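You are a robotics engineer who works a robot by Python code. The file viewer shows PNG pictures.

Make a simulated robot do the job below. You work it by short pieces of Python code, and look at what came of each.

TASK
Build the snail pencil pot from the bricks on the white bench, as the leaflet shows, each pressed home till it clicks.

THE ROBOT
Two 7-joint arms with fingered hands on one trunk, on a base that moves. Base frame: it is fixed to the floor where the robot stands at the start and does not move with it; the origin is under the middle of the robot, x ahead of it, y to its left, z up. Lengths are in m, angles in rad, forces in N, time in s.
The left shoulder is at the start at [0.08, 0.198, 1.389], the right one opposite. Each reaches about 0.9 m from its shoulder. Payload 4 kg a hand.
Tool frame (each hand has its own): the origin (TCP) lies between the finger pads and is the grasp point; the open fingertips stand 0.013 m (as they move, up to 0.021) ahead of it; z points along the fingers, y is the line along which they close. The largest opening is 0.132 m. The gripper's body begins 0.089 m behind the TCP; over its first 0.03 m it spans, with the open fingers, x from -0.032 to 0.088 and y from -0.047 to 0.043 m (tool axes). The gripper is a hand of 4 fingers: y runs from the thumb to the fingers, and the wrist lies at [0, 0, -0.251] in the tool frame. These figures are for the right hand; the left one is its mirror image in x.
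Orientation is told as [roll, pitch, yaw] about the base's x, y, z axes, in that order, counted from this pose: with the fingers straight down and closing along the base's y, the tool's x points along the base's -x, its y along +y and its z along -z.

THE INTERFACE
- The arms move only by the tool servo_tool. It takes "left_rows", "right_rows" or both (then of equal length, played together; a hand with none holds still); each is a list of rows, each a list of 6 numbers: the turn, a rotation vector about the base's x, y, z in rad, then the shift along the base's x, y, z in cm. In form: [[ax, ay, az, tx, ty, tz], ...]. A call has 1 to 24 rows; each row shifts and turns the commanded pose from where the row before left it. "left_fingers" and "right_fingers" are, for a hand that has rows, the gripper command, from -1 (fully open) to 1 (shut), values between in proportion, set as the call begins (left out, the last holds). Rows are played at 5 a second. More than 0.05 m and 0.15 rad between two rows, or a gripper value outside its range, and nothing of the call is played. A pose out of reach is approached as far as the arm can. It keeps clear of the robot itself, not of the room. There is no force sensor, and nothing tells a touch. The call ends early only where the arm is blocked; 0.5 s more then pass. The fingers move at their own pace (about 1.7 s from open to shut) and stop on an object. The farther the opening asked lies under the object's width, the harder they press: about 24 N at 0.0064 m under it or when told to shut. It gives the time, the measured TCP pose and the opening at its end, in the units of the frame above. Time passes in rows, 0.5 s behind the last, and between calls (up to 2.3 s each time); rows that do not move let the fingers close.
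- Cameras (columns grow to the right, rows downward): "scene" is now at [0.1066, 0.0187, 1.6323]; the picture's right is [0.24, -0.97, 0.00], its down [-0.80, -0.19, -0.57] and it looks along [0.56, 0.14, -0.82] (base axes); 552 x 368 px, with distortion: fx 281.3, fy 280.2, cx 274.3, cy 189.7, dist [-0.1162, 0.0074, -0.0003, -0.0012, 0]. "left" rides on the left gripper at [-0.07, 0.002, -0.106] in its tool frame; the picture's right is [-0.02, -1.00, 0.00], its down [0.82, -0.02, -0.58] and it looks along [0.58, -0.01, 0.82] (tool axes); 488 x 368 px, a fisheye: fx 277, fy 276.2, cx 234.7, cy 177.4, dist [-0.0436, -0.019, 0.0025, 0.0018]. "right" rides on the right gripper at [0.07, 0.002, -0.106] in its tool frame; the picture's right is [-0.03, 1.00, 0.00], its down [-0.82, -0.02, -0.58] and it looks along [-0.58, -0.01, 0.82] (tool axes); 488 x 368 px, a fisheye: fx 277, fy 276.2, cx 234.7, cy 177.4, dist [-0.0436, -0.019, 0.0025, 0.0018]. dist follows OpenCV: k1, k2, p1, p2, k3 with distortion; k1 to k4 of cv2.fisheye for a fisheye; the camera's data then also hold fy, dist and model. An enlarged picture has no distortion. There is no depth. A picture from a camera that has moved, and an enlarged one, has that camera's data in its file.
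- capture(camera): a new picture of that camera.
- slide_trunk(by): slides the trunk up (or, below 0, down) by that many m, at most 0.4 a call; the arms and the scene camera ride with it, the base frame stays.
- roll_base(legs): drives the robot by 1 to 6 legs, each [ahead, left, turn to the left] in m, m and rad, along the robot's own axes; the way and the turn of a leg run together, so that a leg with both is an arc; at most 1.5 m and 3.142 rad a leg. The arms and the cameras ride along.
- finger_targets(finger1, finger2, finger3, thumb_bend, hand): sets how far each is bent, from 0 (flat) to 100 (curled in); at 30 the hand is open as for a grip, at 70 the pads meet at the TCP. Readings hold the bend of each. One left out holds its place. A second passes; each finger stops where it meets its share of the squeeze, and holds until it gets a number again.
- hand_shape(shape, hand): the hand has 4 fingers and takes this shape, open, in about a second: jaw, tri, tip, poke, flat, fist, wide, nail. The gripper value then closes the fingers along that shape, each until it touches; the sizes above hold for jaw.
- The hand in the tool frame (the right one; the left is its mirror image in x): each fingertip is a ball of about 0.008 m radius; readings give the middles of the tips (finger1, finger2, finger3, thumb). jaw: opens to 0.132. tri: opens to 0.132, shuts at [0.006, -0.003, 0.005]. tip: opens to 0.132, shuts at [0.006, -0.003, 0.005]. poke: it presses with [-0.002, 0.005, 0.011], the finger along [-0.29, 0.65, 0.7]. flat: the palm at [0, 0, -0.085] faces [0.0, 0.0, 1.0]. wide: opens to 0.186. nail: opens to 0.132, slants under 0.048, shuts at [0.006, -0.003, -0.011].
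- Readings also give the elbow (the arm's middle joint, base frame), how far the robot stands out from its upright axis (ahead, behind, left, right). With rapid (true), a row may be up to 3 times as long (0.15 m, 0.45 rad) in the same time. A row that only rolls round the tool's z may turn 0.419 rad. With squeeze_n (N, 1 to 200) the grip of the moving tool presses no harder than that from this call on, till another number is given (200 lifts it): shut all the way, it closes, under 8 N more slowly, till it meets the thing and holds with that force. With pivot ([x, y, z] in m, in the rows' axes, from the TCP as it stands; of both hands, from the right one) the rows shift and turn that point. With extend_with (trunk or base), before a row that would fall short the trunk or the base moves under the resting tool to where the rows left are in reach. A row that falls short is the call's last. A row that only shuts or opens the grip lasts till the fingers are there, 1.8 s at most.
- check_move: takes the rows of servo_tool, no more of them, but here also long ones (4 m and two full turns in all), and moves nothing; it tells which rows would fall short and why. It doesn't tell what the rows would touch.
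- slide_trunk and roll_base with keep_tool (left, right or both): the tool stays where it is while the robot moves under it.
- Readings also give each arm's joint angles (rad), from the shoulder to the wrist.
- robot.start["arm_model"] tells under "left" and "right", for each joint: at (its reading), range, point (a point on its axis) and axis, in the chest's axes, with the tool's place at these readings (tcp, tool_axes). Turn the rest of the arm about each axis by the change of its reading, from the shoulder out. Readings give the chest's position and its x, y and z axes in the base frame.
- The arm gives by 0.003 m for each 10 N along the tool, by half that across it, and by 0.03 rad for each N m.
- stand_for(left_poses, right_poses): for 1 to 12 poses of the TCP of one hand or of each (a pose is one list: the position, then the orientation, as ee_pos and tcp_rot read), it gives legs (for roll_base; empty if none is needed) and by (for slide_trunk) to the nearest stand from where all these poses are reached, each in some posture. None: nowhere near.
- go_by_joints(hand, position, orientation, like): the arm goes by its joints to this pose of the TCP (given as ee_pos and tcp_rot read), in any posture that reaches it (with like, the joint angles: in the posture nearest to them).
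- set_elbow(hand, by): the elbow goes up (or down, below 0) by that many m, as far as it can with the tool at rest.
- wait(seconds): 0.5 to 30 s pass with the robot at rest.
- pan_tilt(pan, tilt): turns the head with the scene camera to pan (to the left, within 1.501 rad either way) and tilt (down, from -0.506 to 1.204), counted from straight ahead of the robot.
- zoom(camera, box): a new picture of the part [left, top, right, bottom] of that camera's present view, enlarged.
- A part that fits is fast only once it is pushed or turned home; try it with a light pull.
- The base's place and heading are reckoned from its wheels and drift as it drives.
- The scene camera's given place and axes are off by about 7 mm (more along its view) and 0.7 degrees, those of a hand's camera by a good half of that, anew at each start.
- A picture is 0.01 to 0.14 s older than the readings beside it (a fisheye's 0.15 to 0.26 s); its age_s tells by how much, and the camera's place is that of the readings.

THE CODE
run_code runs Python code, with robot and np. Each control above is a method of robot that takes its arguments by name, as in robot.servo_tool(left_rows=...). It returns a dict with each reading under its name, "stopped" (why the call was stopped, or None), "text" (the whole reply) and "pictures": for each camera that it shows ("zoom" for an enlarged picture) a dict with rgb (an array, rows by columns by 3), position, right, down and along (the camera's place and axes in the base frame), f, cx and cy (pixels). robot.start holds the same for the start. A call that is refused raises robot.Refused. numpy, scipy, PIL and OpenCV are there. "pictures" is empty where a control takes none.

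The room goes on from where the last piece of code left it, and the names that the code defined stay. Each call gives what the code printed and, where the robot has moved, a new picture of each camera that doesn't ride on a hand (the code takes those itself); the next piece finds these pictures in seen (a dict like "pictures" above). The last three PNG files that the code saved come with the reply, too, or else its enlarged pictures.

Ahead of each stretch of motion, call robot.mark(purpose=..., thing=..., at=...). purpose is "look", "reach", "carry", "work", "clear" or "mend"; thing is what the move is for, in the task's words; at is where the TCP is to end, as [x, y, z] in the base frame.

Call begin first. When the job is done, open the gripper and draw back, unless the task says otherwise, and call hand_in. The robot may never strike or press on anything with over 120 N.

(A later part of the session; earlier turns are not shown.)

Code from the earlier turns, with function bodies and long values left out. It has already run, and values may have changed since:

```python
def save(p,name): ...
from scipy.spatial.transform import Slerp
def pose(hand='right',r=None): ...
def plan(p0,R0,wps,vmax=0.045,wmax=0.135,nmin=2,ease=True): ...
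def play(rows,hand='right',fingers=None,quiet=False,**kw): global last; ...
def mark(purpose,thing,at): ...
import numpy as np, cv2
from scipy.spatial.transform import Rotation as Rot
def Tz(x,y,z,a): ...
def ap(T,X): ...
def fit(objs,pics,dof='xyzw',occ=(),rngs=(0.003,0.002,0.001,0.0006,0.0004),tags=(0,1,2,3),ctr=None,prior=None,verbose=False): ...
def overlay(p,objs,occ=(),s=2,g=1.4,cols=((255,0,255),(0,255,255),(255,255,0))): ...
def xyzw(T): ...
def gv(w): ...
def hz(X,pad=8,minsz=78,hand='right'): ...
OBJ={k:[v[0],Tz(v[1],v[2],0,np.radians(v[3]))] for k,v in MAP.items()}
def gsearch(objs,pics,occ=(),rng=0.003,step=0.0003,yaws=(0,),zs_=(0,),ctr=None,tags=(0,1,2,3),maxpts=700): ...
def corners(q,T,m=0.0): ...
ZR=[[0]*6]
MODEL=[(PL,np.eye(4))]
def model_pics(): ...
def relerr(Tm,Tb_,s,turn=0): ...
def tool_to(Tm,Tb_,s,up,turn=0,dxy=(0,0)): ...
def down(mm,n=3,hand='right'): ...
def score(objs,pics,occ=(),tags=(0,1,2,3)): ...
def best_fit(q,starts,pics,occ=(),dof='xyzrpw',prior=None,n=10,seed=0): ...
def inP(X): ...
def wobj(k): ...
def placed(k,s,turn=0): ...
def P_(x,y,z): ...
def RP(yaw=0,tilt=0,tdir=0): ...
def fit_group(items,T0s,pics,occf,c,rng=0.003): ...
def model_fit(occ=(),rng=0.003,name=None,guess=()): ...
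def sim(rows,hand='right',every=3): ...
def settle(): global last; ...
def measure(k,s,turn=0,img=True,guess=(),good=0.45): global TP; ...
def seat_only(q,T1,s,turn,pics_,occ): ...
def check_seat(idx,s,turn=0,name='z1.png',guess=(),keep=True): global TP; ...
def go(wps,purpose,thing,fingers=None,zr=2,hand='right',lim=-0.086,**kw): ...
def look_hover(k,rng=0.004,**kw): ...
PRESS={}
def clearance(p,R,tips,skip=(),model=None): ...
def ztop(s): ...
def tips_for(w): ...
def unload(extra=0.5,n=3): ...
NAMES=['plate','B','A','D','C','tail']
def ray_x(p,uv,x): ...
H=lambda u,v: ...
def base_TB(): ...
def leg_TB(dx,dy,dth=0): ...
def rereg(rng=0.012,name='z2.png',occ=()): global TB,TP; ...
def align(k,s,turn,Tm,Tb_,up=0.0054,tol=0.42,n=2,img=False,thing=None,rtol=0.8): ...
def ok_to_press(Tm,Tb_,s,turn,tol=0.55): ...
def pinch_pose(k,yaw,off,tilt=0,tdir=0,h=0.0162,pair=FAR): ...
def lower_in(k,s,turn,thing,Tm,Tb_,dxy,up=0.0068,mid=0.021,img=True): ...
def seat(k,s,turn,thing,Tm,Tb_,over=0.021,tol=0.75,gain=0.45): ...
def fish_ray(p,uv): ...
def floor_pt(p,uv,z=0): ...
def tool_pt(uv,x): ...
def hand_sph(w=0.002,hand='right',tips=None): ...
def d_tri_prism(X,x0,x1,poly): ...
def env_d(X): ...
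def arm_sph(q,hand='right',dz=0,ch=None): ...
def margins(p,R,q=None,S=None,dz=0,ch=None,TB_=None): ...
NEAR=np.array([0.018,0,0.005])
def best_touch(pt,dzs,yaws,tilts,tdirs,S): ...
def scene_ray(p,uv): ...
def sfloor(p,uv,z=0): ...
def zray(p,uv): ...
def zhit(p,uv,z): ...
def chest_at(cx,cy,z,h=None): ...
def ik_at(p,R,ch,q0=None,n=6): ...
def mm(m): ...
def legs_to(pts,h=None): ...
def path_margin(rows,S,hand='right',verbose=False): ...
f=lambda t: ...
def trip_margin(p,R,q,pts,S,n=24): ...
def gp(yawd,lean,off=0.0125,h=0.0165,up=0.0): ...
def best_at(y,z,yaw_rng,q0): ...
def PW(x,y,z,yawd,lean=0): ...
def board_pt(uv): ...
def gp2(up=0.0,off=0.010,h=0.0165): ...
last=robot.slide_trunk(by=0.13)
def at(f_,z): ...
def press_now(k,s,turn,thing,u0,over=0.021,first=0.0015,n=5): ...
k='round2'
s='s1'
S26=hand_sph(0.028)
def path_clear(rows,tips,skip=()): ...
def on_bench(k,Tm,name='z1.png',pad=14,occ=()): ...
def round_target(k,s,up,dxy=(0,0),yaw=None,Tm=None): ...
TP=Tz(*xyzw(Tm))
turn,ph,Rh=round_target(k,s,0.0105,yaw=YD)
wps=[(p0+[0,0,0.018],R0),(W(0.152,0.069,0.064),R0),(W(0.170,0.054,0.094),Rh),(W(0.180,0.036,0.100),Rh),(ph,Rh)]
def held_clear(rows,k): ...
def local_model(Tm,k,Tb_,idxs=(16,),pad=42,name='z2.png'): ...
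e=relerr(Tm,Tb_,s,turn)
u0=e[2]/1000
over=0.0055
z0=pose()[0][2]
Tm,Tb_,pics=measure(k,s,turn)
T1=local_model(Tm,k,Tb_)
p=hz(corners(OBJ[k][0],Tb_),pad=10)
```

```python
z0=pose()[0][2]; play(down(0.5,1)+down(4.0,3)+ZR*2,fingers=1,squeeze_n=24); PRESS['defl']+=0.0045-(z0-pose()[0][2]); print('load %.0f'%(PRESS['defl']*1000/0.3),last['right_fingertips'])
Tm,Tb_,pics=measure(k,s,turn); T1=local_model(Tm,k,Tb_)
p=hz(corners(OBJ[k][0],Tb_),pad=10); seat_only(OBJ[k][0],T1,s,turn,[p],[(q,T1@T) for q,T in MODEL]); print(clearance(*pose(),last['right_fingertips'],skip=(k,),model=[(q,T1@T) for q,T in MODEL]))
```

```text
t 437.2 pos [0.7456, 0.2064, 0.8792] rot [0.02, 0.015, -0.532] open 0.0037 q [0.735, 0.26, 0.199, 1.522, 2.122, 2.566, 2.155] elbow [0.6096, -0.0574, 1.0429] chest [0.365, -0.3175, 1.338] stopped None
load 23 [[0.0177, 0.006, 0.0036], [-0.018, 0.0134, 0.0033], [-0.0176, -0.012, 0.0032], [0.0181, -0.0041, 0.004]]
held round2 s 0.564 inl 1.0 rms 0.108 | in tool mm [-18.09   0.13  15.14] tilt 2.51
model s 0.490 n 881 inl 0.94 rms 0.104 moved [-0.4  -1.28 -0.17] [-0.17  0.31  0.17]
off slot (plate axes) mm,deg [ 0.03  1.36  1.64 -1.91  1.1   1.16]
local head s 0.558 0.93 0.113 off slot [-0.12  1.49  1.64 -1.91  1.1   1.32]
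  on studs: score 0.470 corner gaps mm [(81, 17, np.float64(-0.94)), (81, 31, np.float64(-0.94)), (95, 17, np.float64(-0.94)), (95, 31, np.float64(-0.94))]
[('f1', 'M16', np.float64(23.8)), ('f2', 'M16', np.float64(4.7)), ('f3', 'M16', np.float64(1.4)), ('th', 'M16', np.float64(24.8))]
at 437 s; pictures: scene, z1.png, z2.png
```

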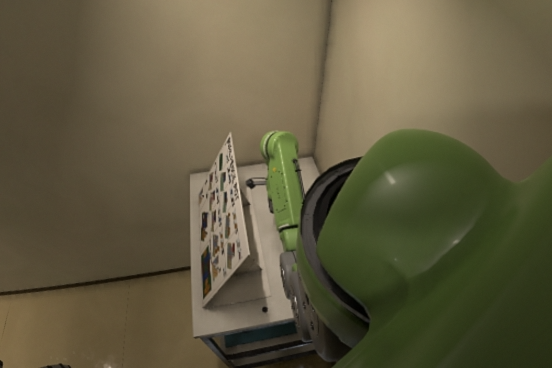

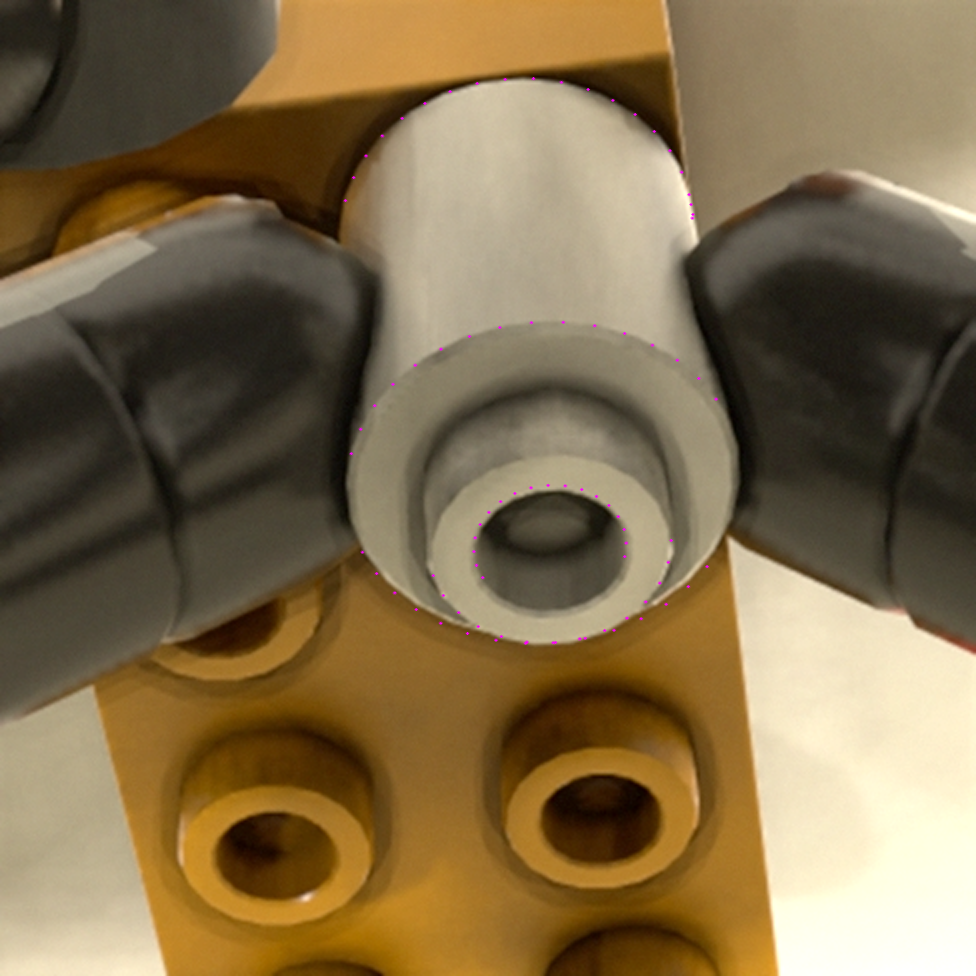

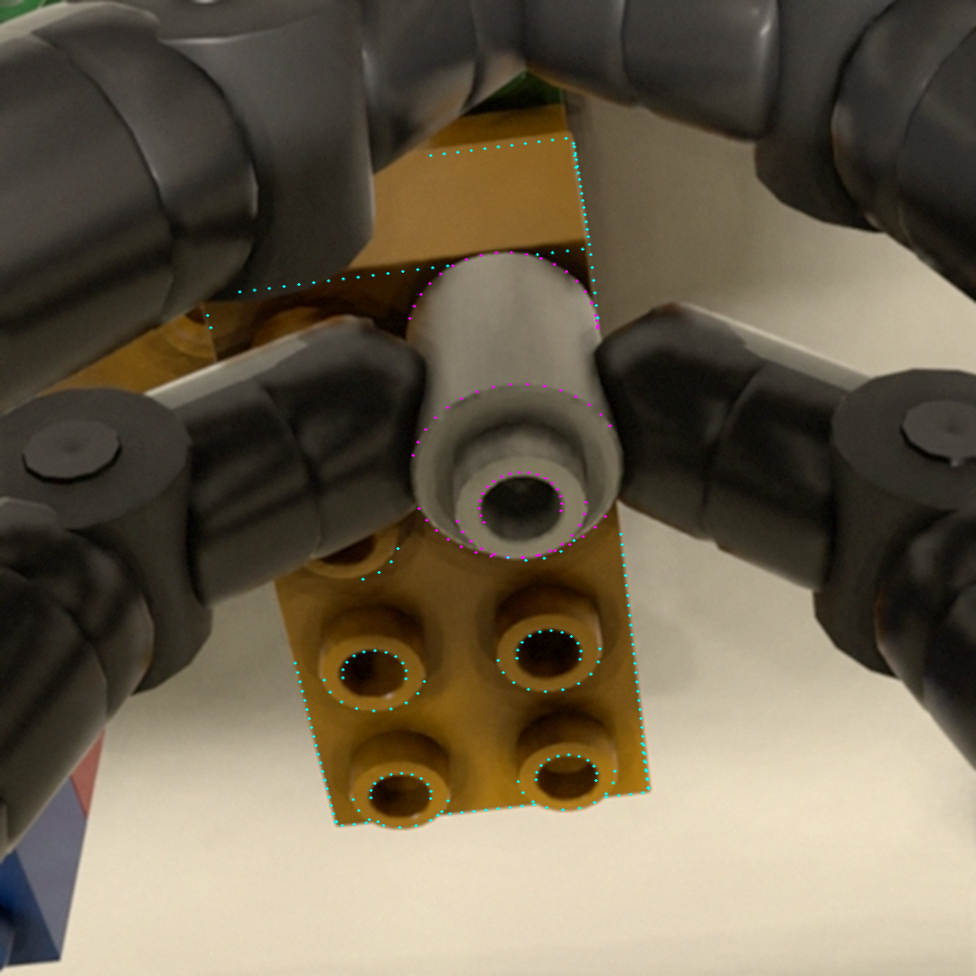

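```python
def head_state(extra=(),name='z2.png',pad=30):
    idx=16; q,Tn=MODEL[idx]; others=[m for j,m in enumerate(MODEL) if j<16]; up=[(a_,TP@b_) for j,(a_,b_) in enumerate(MODEL) if j>16]+list(extra)
    pics=model_pics(); c=pose()[0]*[1,1,0]+[0,0,TP[2,3]]
    sm,T1,i2=fit_group(others,[TP],pics,lambda T:[(q,T@Tn)]+up,c)
    p=hz(corners(q,T1@Tn),pad=pad); occ=[(a_,T1@b_) for a_,b_ in others]+up
    sc_,T,i=best_fit(q,[T1@Tn,T1@Tz(0,0,0.001,0)@Tn],[p],occ=occ,dof='xyzrpw',n=8)
    print('rest s %.3f'%sm,i2['inl'],'head s %.3f'%sc_,i['inl'],i['rms'],relerr(T1,T,'head',180),'nominal %.3f'%score([(q,T1@Tn)],[p],occ))
    if name: save(overlay(p,[(q,T)],occ,g=1.8),name)
    return T1,T
T1,Th=head_state(extra=[(OBJ[k][0],Tb_)])
```

```text
rest s 0.473 0.95 head s 0.605 0.9 0.113 [ 0.34 -0.11  0.07 -1.21 -0.99  0.19] nominal 0.570
at 437 s; pictures: z2.png
```

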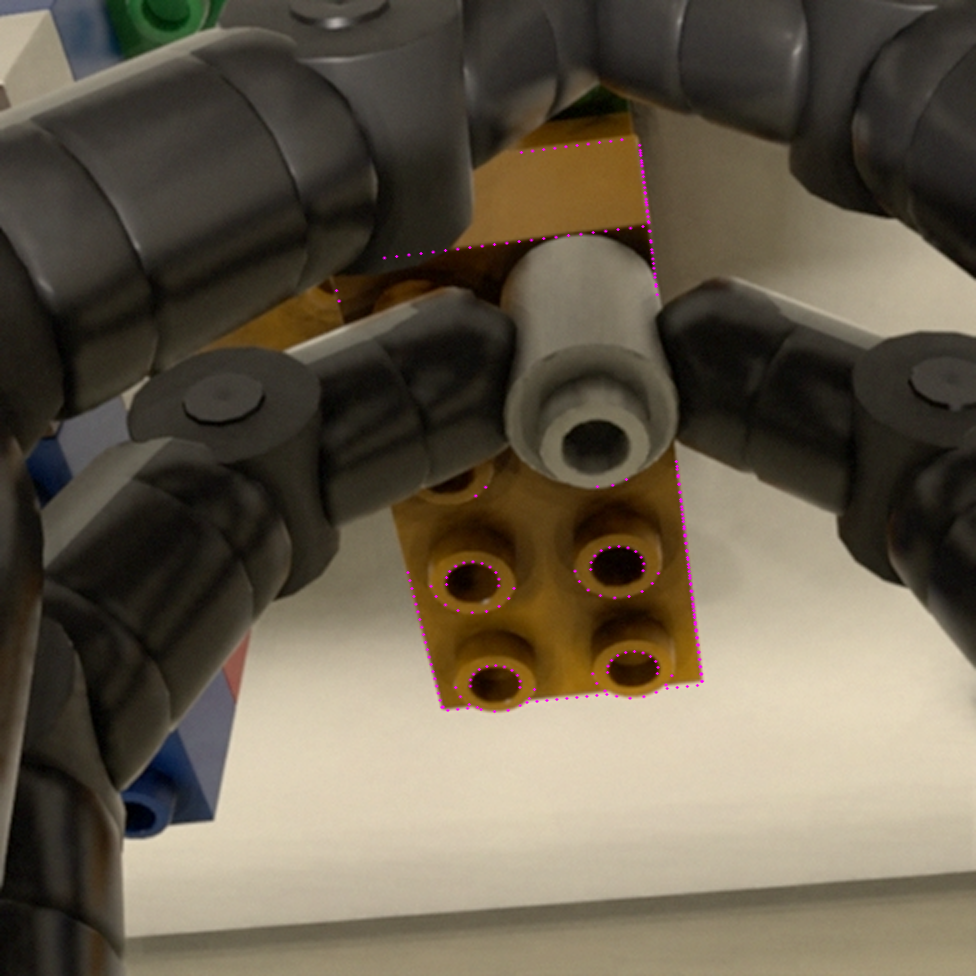

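```python
p0,R0=pose(); mark('clear','white round brick',p0+[0,0,0.027])
play(unload(0.8,2),quiet=True); play(ZR,fingers=gv(0.028),quiet=True); t=np.array(last['right_fingertips']); print(t[:,1])
if (t[1,1]-t[2,1])<0.036: settle(); print(np.array(last['right_fingertips'])[:,1])
placed(k,s,turn); NAMES.append(s)
play(down(-10,1)+down(-16,1)+ZR*2); print(inP(pose()[0]),last['right_fingertips'])
T1,Th=head_state(name='z2.png'); T1,T,pics=check_seat(-1,s,turn)
```

```text
[ 0.0221  0.0214 -0.022  -0.0224]
t 440.1 pos [0.7445, 0.2066, 0.9063] rot [0.017, 0.023, -0.531] open 0.027 q [0.738, 0.227, 0.318, 1.504, 1.97, 2.754, 1.995] elbow [0.6131, -0.0558, 1.0504] chest [0.3673, -0.3158, 1.3393] stopped None
[0.183  0.0288 0.1072] [[0.0184, 0.0221, 0.0064], [-0.0179, 0.0214, 0.005], [-0.0181, -0.0231, 0.0057], [0.0196, -0.0224, 0.0061]]
rest s 0.462 0.85 head s 0.579 0.96 0.125 [ 0.12  0.84  0.53 -0.42 -0.34 -0.04] nominal 0.484
seat s1 [ 0.18  1.15  1.88 -1.76  1.7   0.35] | score 0.649 nominal 0.311 | model 0.481 0.84 0.133 [ 0.12  1.43 -0.07] [-0.05 -0.05  0.18]
  on studs: score 0.304 corner gaps mm [(81, 17, np.float64(-0.47)), (81, 31, np.float64(-0.47)), (95, 17, np.float64(-0.47)), (95, 31, np.float64(-0.47))]
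at 440 s; pictures: scene, z2.png, z1.png
```

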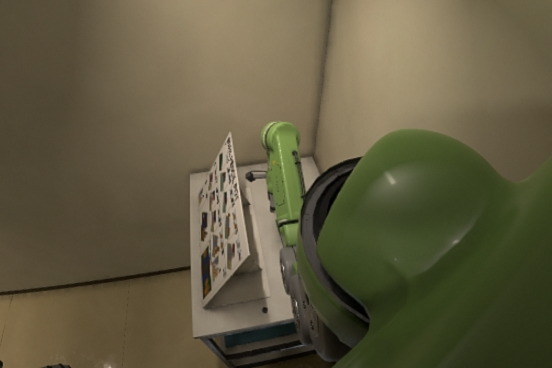

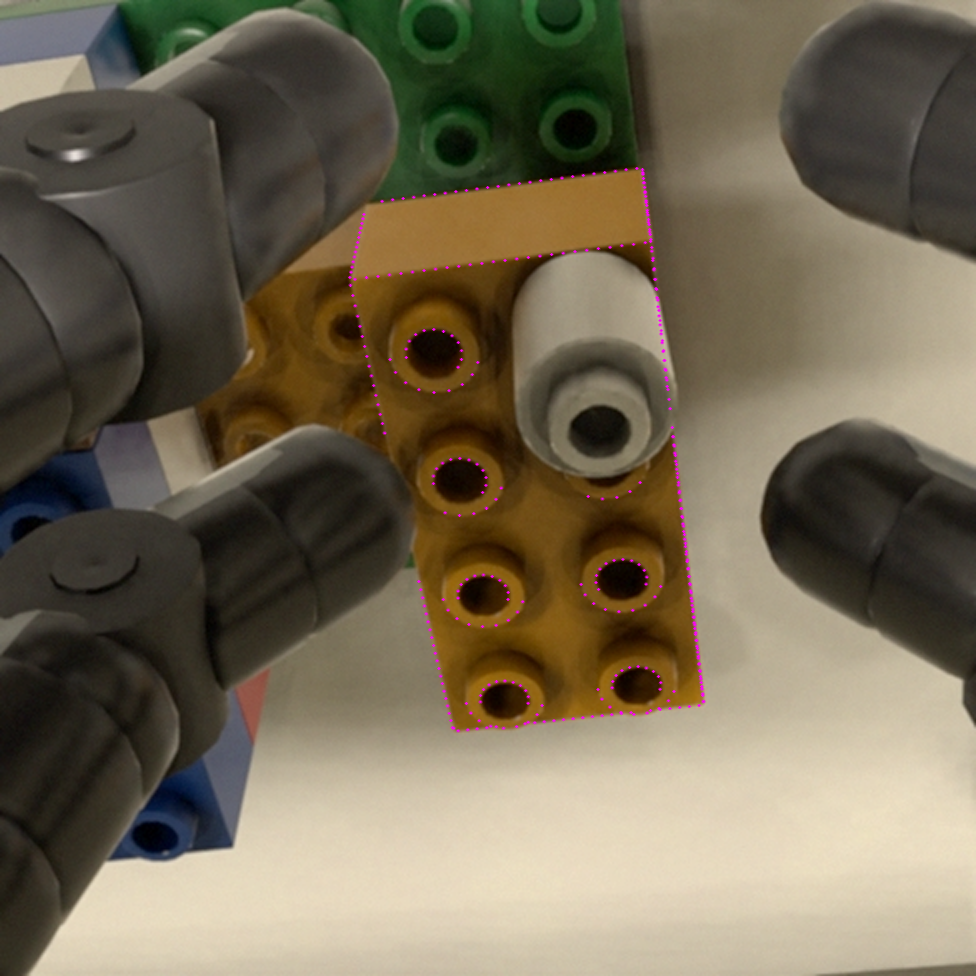

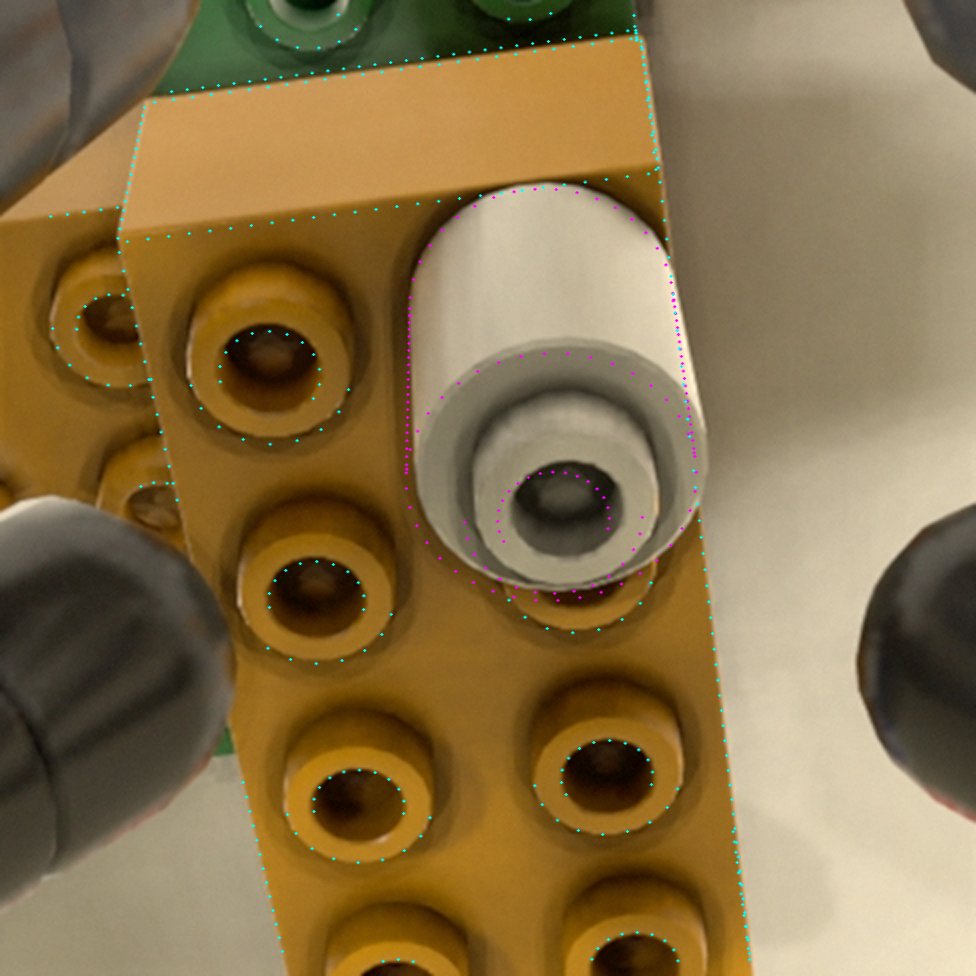

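```python
from scipy.optimize import minimize
def Rxy(rx,ry,c): 
    T=np.eye(4); R=Rot.from_rotvec([rx,ry,0]).as_matrix(); T[:3,:3]=R; T[:3,3]=np.array(c)-R@np.array(c); return T
def fit_on(q,Tparent,Tn,pics,occ,starts=((0,0,0),),zp=0.002):
    """part held sideways by its studs: only height and two tilts (about a point zp over its foot) are free"""
    c=Tn[:3,3]+[0,0,zp]
    mk=lambda v: Tparent@Tz(0,0,v[0]/1000,0)@Rxy(np.radians(v[1]),np.radians(v[2]),c)@Tn
    best=None
    for v0 in starts:
        r=minimize(lambda v:-score([(q,mk(v))],pics,occ),np.array(v0,float),method='Nelder-Mead',options=dict(initial_simplex=np.array(v0,float)+np.vstack([np.zeros(3),np.diag([0.4,0.7,0.7])]),xatol=0.02,fatol=3e-4,maxfev=90))
        if best is None or r.fun<best.fun: best=r
    return -best.fun,best.x.round(2),mk(best.x)
import time; t0=time.time()
qh,Thn=MODEL[16]; qr,Trn=MODEL[17]; c=pose()[0]*[1,1,0]+[0,0,TP[2,3]]
pw=hz(corners(qh,TP@Thn),pad=60); ph_=hz(corners(qh,TP@Thn),pad=14); pr=hz(corners(qr,TP@Trn),pad=12)
others=MODEL[:16]
for nm,ps in (('wide',model_pics()+[pw]),('local',[pw])):
    sm,T1,i2=fit_group(others,[TP],ps,lambda T:[(qh,T@Thn),(qr,T@Trn)],c)
    occ=[(a_,T1@b_) for a_,b_ in others]
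    s_,v,Th=fit_on(qh,T1,Thn,[ph_],occ+[(qr,T1@Trn)],starts=((0,0,0),(0.4,-1,0)))
    s2,v2,Tr=fit_on(qr,Th@np.linalg.inv(Thn),Trn,[pr],occ+[(qh,Th)],starts=((0,0,0),(1,-2,2),(0.3,-1,1.7)))
    print(nm,'rest %.3f'%sm,i2['inl'],'head %.3f'%s_,v,'round on head %.3f'%s2,v2,time.time()-t0)
save(overlay(pw,[(qr,Tr),(qh,Th)]+occ,g=1.8,cols=[(255,0,255),(255,255,0)]+[(0,255,255)]*30),'z1.png'); save(overlay(pr,[(qr,Tr),(qh,Th)],occ,g=1.8),'z2.png')
```

```text
wide rest 0.462 0.82 head 0.562 [-0.33 -1.07 -0.15] round on head 0.549 [ 0.38 -0.38  2.62] 20.989609479904175
local rest 0.448 0.68 head 0.577 [-0.38 -1.01 -0.34] round on head 0.556 [ 0.34 -0.38  2.7 ] 31.65909767150879
at 440 s; pictures: z1.png, z2.png
```

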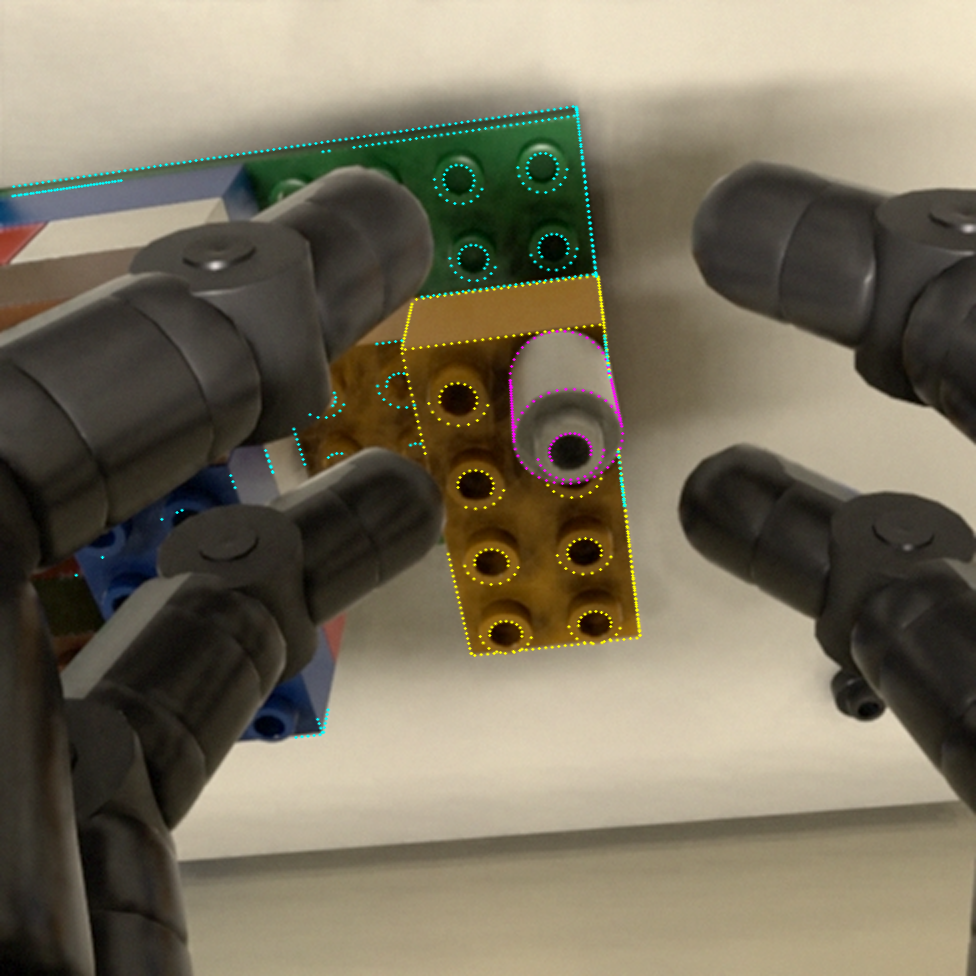

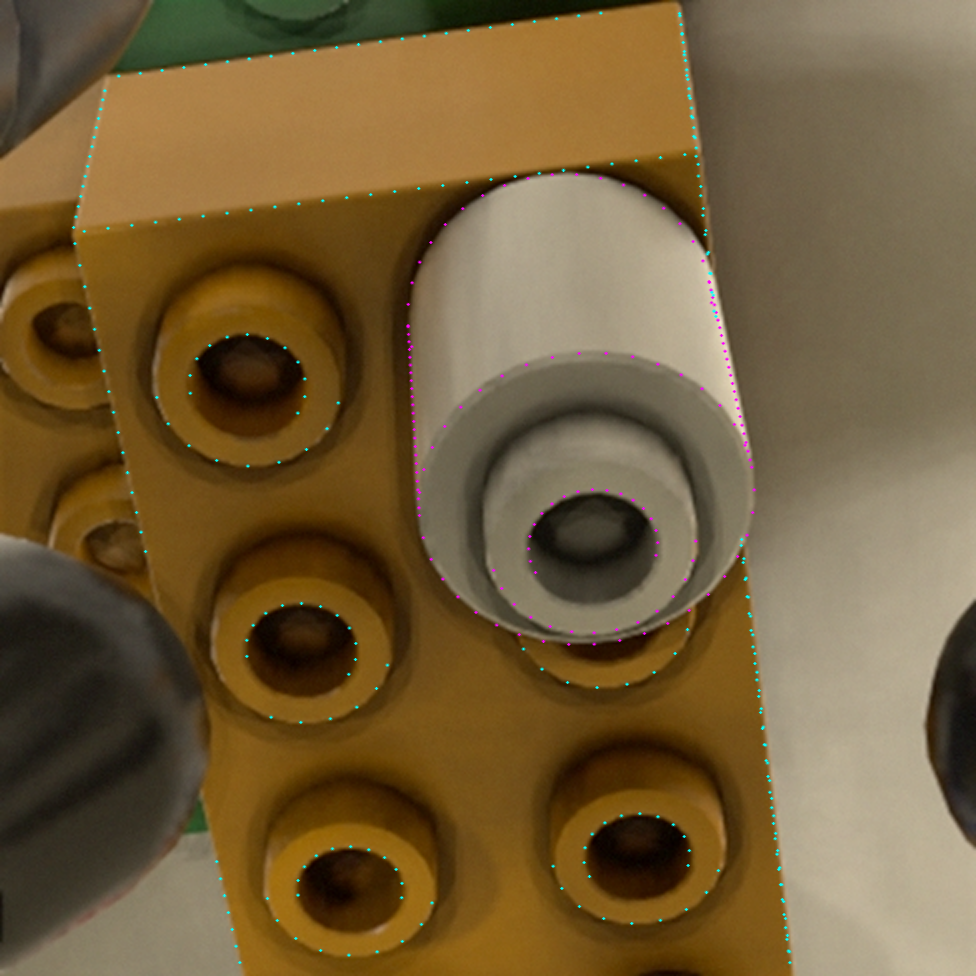

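```python
R=RP(-np.pi/2); zt=ztop('head'); NP=np.array([0.018,0,0])
def nearP(x,y,z): return P_(x,y,z)-R@NP
p0,R0=pose()
wps=[(nearP(0.084,0.012,0.105),R),(nearP(0.080,-0.006,0.098),R),(nearP(0.080,-0.007,zt+0.007),R)]
rows=plan(p0,R0,wps,vmax=0.025); print(path_clear(rows,tips_for(0.0)),path_clear(rows[:3],tips_for(0.027))); sim(rows)
if go(wps,'mend','long orange brick',fingers=gv(0.002),vmax=0.025,zr=3):
    print(last['right_fingertips'])
    Tm,pics=model_fit([],name='z2.png'); print(ap(np.linalg.inv(Tm),pose()[0]+np.array(last['right_fingertips'])@pose()[1].T).round(4))
```

```text
(np.float64(5.9), 1, ('f1', 'M17', np.float64(5.9))) (np.float64(12.2), 2, ('f1', 'M17', np.float64(12.2)))
0 [0.182 0.015 0.107] wrist [0.179 0.011 0.358] [0.76 0.23 0.33 1.49 1.97 2.75 1.94] 0.0 0.0 col 0.017
3 [ 0.176 -0.039  0.088] wrist [ 0.176 -0.039  0.339] [0.87 0.23 0.29 1.47 2.05 2.63 1.84] 0.0 0.0 col 0.015
rows 4 col 0.013 ikerr 0.0000 every row is in reach
t 442.0 pos [0.8035, 0.1699, 0.8871] rot [0.0, 0.002, -0.42] open 0.0 q [0.88, 0.234, 0.288, 1.47, 2.047, 2.642, 1.831] elbow [0.6283, -0.0682, 1.0484] chest [0.3677, -0.3156, 1.3393] stopped None
[[0.0178, 0.006, 0.0062], [-0.0178, 0.0041, 0.0046], [-0.0179, -0.0056, 0.005], [0.0188, -0.004, 0.0046]]
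model s 0.504 n 2536 inl 0.92 rms 0.128 moved [-0.21 -1.23  0.37] [-0.37 -0.03  0.09]
[[ 0.0864 -0.0077  0.0816]
 [ 0.0844 -0.0433  0.0829]
 [ 0.0747 -0.0434  0.0825]
 [ 0.0764 -0.0067  0.0832]]
at 442 s; pictures: scene, z2.png
```

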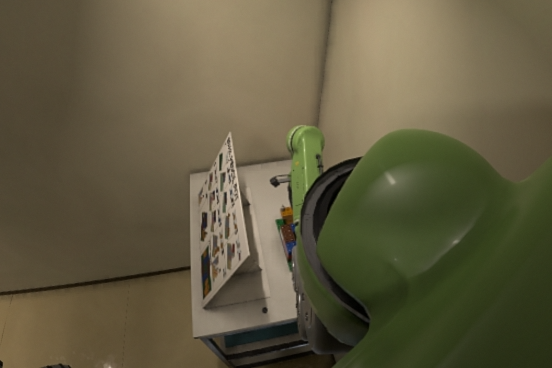

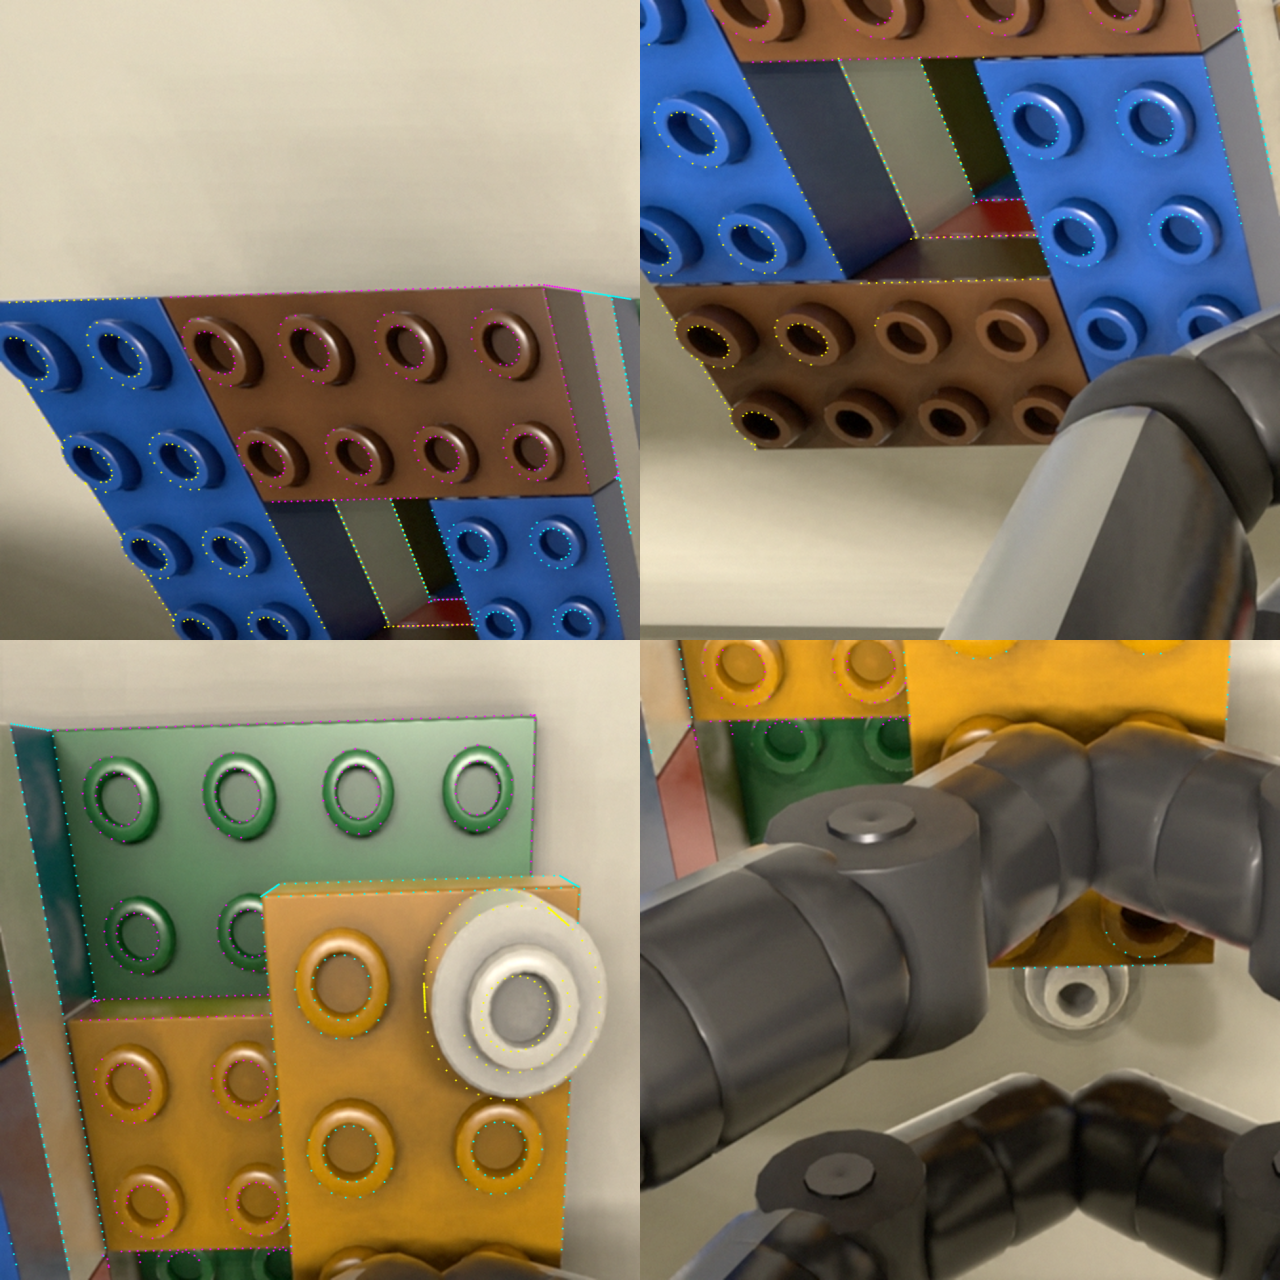

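```python
def top_shift(idxs=(16,17),name=None):
    """sideways shift of the head and what stands on it, against the rest of the model"""
    pics=model_pics(); c=pose()[0]*[1,1,0]+[0,0,TP[2,3]]; up=MODEL[16:]
    sm,T1,i2=fit_group(MODEL[:15],[TP],pics,lambda T:[(a_,T@b_) for a_,b_ in MODEL[15:]],c); out={}
    for i in idxs:
        q,Tn=MODEL[i]; occ=[(a_,T1@b_) for j,(a_,b_) in enumerate(MODEL) if j!=i]; p=hz(corners(q,T1@Tn),pad=12)
        d0,_=gsearch([(q,T1@Tn)],[p],occ,0.0016,0.0001,(0,),(0,)); sc_,T,inf=best_fit(q,[d0@T1@Tn],[p],occ=occ,dof='xy',n=3)
        print(NAMES[i],'s %.3f'%sc_,inf['inl'],inf['rms'],'shift',(((np.linalg.inv(T1)@T)[:3,3]-Tn[:3,3])*1000).round(2))
    print('rest %.3f'%sm,i2['inl'],i2['rms']); return T1
T1=top_shift()
z0=pose()[0][2]; dzc=0.0816-0.008-0.0679; over=0.021
mark('mend','long orange brick',pose()[0]-[0,0,dzc]); dv=Tm[:3,0]*-0.1
play([[0,0,0,float(dv[0]),float(dv[1]),-0.35]]+down(dzc*1000-3.5+over*1000,5)+ZR*2)
PRESS['defl']=pose()[0][2]-(z0-dzc-over); print('load about %.0f N'%(PRESS['defl']*1000/0.3),last['right_fingertips'])
T1=top_shift()
```

```text
head s 0.502 0.96 0.104 shift [ 0.15  0.48 -0.07]
s1 s 0.459 0.96 0.12 shift [ 0.71  0.86 -0.37]
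rest 0.535 0.91 0.123
t 448.9 pos [0.8033, 0.1687, 0.8803] rot [0.017, 0.016, -0.416] open 0.0 q [0.89, 0.26, 0.23, 1.473, 2.136, 2.553, 1.895] elbow [0.6306, -0.0674, 1.0457] chest [0.362, -0.3218, 1.3391] stopped None
load about 66 N [[0.0178, 0.0051, 0.0048], [-0.0178, 0.0041, 0.0046], [-0.0179, -0.0056, 0.005], [0.018, -0.0038, 0.0031]]
head s 0.539 1.0 0.102 shift [ 0.26  0.08 -0.07]
s1 s 0.477 0.97 0.118 shift [ 0.92  0.12 -0.44]
rest 0.528 0.91 0.127
at 449 s; pictures: scene, 1393_zoom.png, 1394_zoom.png, 1395_zoom.png
```

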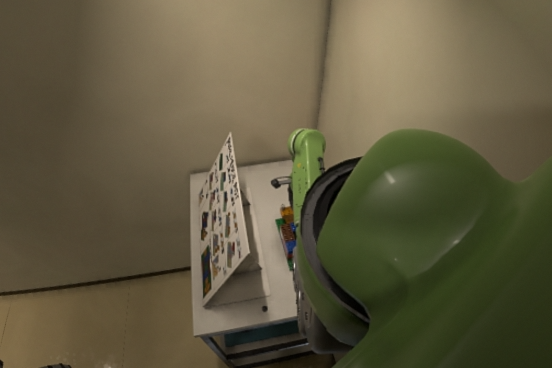

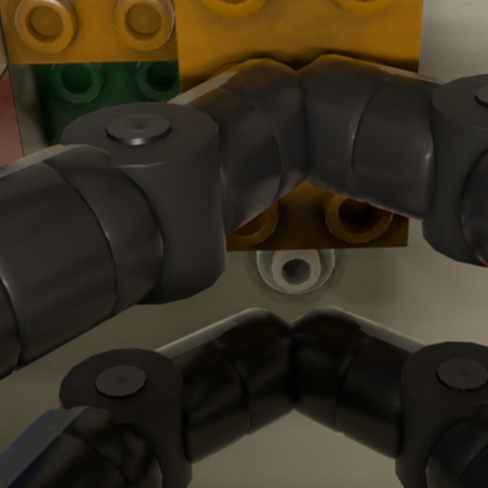

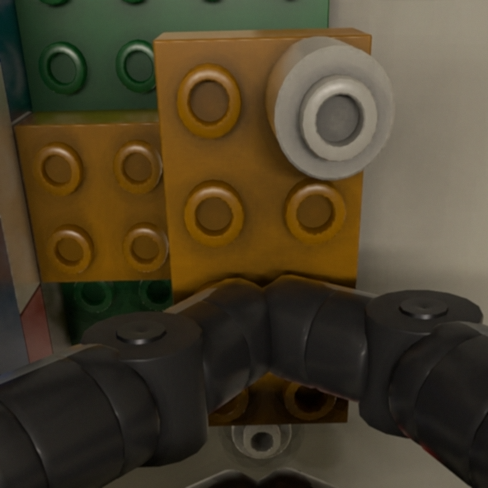

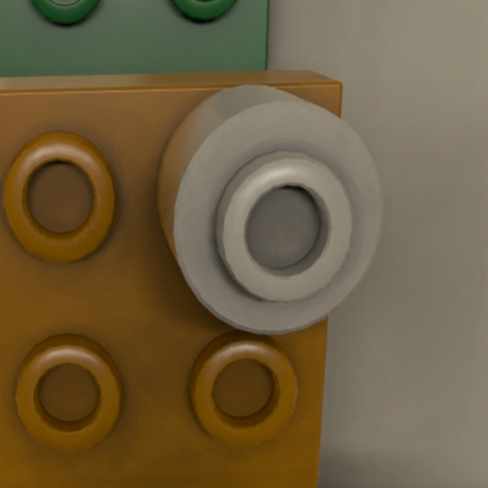

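```python
mark('clear','long orange brick',pose()[0]+[0,0,0.008]); play(down(-(PRESS['defl']*1000+7),3),quiet=True)
z=TP[2,3]; TP=Tz(*xyzw(T1)); TP[2,3]=z
k='round1'; s='s2'; YD=np.radians(-70)
pg,Rg=pinch_pose(k,YD,0,0,0,h=0.0155,pair=NEAR); ph=pg+[0,0,0.028]; print(clearance(pg,Rg,tips_for(0.028),skip=(k,)),margins(pg,Rg,None,S26))
p0,R0=pose(); Rs=Slerp([0,1],Rot.from_matrix([R0,Rg]))
wps=[(p0*0.35+ph*0.65*np.array([1,1,0])+[0,0,0.65*p0[2]],Rs(0.7).as_matrix()),(ph+[0,0,0.026]-TP[:3,1]*0.001,Rg),(ph,Rg)]
rows=plan(p0,R0,wps,vmax=0.022); print(len(rows),path_clear(rows,tips_for(0.028)),path_clear(rows,tips_for(0.01)))
```

```text
[('f1', 'M0', np.float64(3.7)), ('f2', 'dot2', np.float64(30.9)), ('f3', 'M0', np.float64(44.3)), ('th', 'M0', np.float64(11.6))] {'board': (172.1, 67), 'gusset': (165.8, 8), 'wall': (36.1, 67), 'bench': (7.5, 0)}
5 (np.float64(9.1), 0, ('f1', 'M16', np.float64(9.1))) (np.float64(6.8), 0, ('f1', 'M16', np.float64(6.8)))
at 450 s; pictures: scene
```

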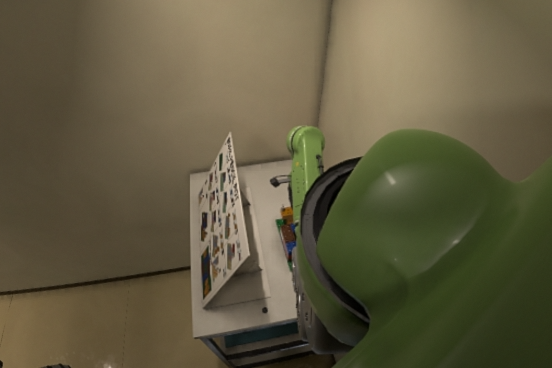

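```python
if go(wps,'reach','white round brick',fingers=gv(0.028),vmax=0.022):
    print(last['right_fingertips'])
    T1=top_shift(); look_hover(k,name=None); T=on_bench(k,T1,occ=[(a_,T1@b_) for a_,b_ in MODEL])
```

```text
rows 5 col 0.015 ikerr 0.0000 every row is in reach
t 451.4 pos [0.8516, 0.1559, 0.8482] rot [-0.003, -0.003, -0.105] open 0.027 q [0.979, 0.316, 0.183, 1.358, 2.257, 2.36, 1.63] elbow [0.6491, -0.0696, 1.0503] chest [0.3657, -0.3155, 1.3384] stopped None
[[0.0174, 0.0219, 0.0053], [-0.0185, 0.0213, 0.005], [-0.0169, -0.0215, 0.0052], [0.0188, -0.0214, 0.0052]]
head s 0.607 0.94 0.121 shift [ 0.4   0.18 -0.  ]
Traceback (most recent call last):
  File "code257", line 3, in <module>
    T1=top_shift(); look_hover(k,name=None); T=on_bench(k,T1,occ=[(a_,T1@b_) for a_,b_ in MODEL])
  File "code255", line 6, in top_shift
    q,Tn=MODEL[i]; occ=[(a_,T1@b_) for j,(a_,b_) in enumerate(MODEL) if j!=i]; p=hz(corners(q,T1@Tn),pad=12)
                                                                                 ~~^^^^^^^^^^^^^^^^^^^^^^^^^
  File "code29", line 23, in hz
    p=fixcam(zs([int(round(x)) for x in box],hand),Ttool(hand),HE if hand=='right' else np.eye(4)); p['caps']=finger_caps(hand); return p
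             ~~^^^^^^^^^^^^^^^^^^^^^^^^^^^^^^^^^^^
  File "code20", line 3, in zs
    def zs(box,cam='scene'): return robot.zoom(camera=cam,box=box)['pictures']['zoom']
                                    ~~~~~~~~~~^^^^^^^^^^^^^^^^^^^^
Refused: -12 is not a number from 0 to 368
at 451 s; pictures: scene, 1402_zoom.png, 1403_zoom.png, 1404_zoom.png
```

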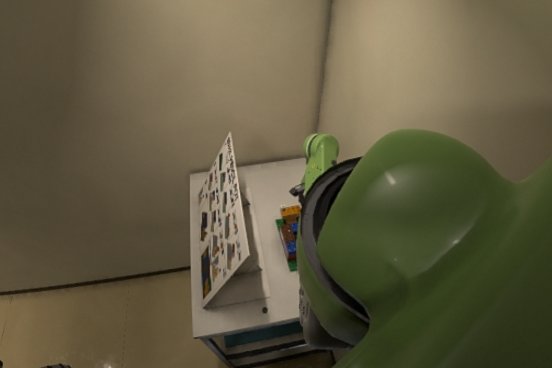

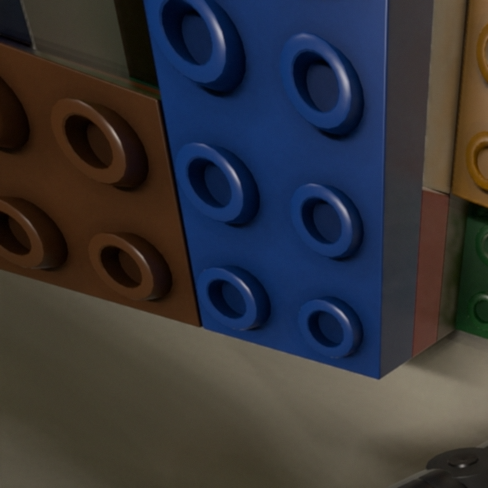

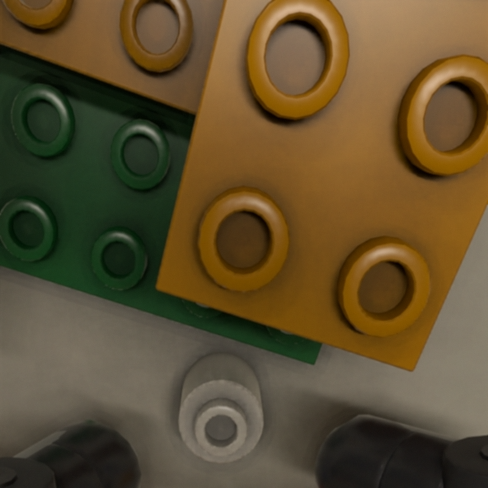

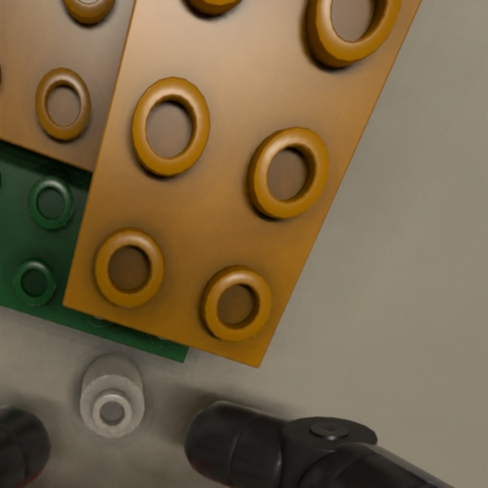

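```python
Tm,pics=model_fit([wobj(k)],name=None); occm=[(a_,Tm@b_) for a_,b_ in MODEL]
look_hover(k,name=None); T=on_bench(k,Tm,occ=occm,name='z2.png')
pg,Rg=pinch_pose(k,YD,0,0,0,h=0.0153,pair=np.array([0.0182,0,0.005])); print(clearance(pg,Rg,last['right_fingertips'],model=occm))
if go([(pg+[0,0,0.013],Rg),(pg,Rg)],'reach','white round brick',zr=2,vmax=0.014):
    Tm,pics=model_fit([wobj(k)],name=None); T=on_bench(k,Tm,occ=[(a_,Tm@b_) for a_,b_ in MODEL]); print(last['right_fingertips'])
```

```text
model s 0.518 n 1048 inl 0.97 rms 0.111 moved [ 0.12  1.03 -0.07] [-0.01 -0.09 -0.05]
round1 s 0.502 inl 0.97 moved [-0.05 -0.21  0.42  0.    0.    0.  ] [ 0.1777 -0.0731  0.0004 -0.    ]
  free [ 0. -0. -0.  0.  0.  0.]
round1 on bench s 0.487 0.99 0.096 plate [ 80.79 -59.38  -0.  ] tool [17.94 -0.63 49.2 ]
[('f1', 'M0', np.float64(4.0)), ('f2', 'round1', np.float64(26.5)), ('f3', 'round1', np.float64(25.2)), ('th', 'round1', np.float64(5.4))]
rows 3 col 0.020 ikerr 0.0000 every row is in reach
t 452.5 pos [0.8521, 0.1539, 0.819] rot [0.001, 0.004, -0.108] open 0.0269 q [0.986, 0.332, 0.122, 1.323, 2.354, 2.224, 1.717] elbow [0.6474, -0.0757, 1.0451] chest [0.3656, -0.3154, 1.3384] stopped None
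model s 0.528 n 735 inl 0.97 rms 0.108 moved [-0.73  0.94  0.14] [ 0.07 -0.03 -0.17]
round1 on bench s 0.478 0.99 0.079 plate [ 80.63 -59.36   0.  ] tool [18.54 -0.07 20.09]
[[0.0174, 0.0219, 0.0053], [-0.0185, 0.0213, 0.005], [-0.0169, -0.0215, 0.0052], [0.0188, -0.0214, 0.0052]]
at 453 s; pictures: scene, z2.png, z1.png
```

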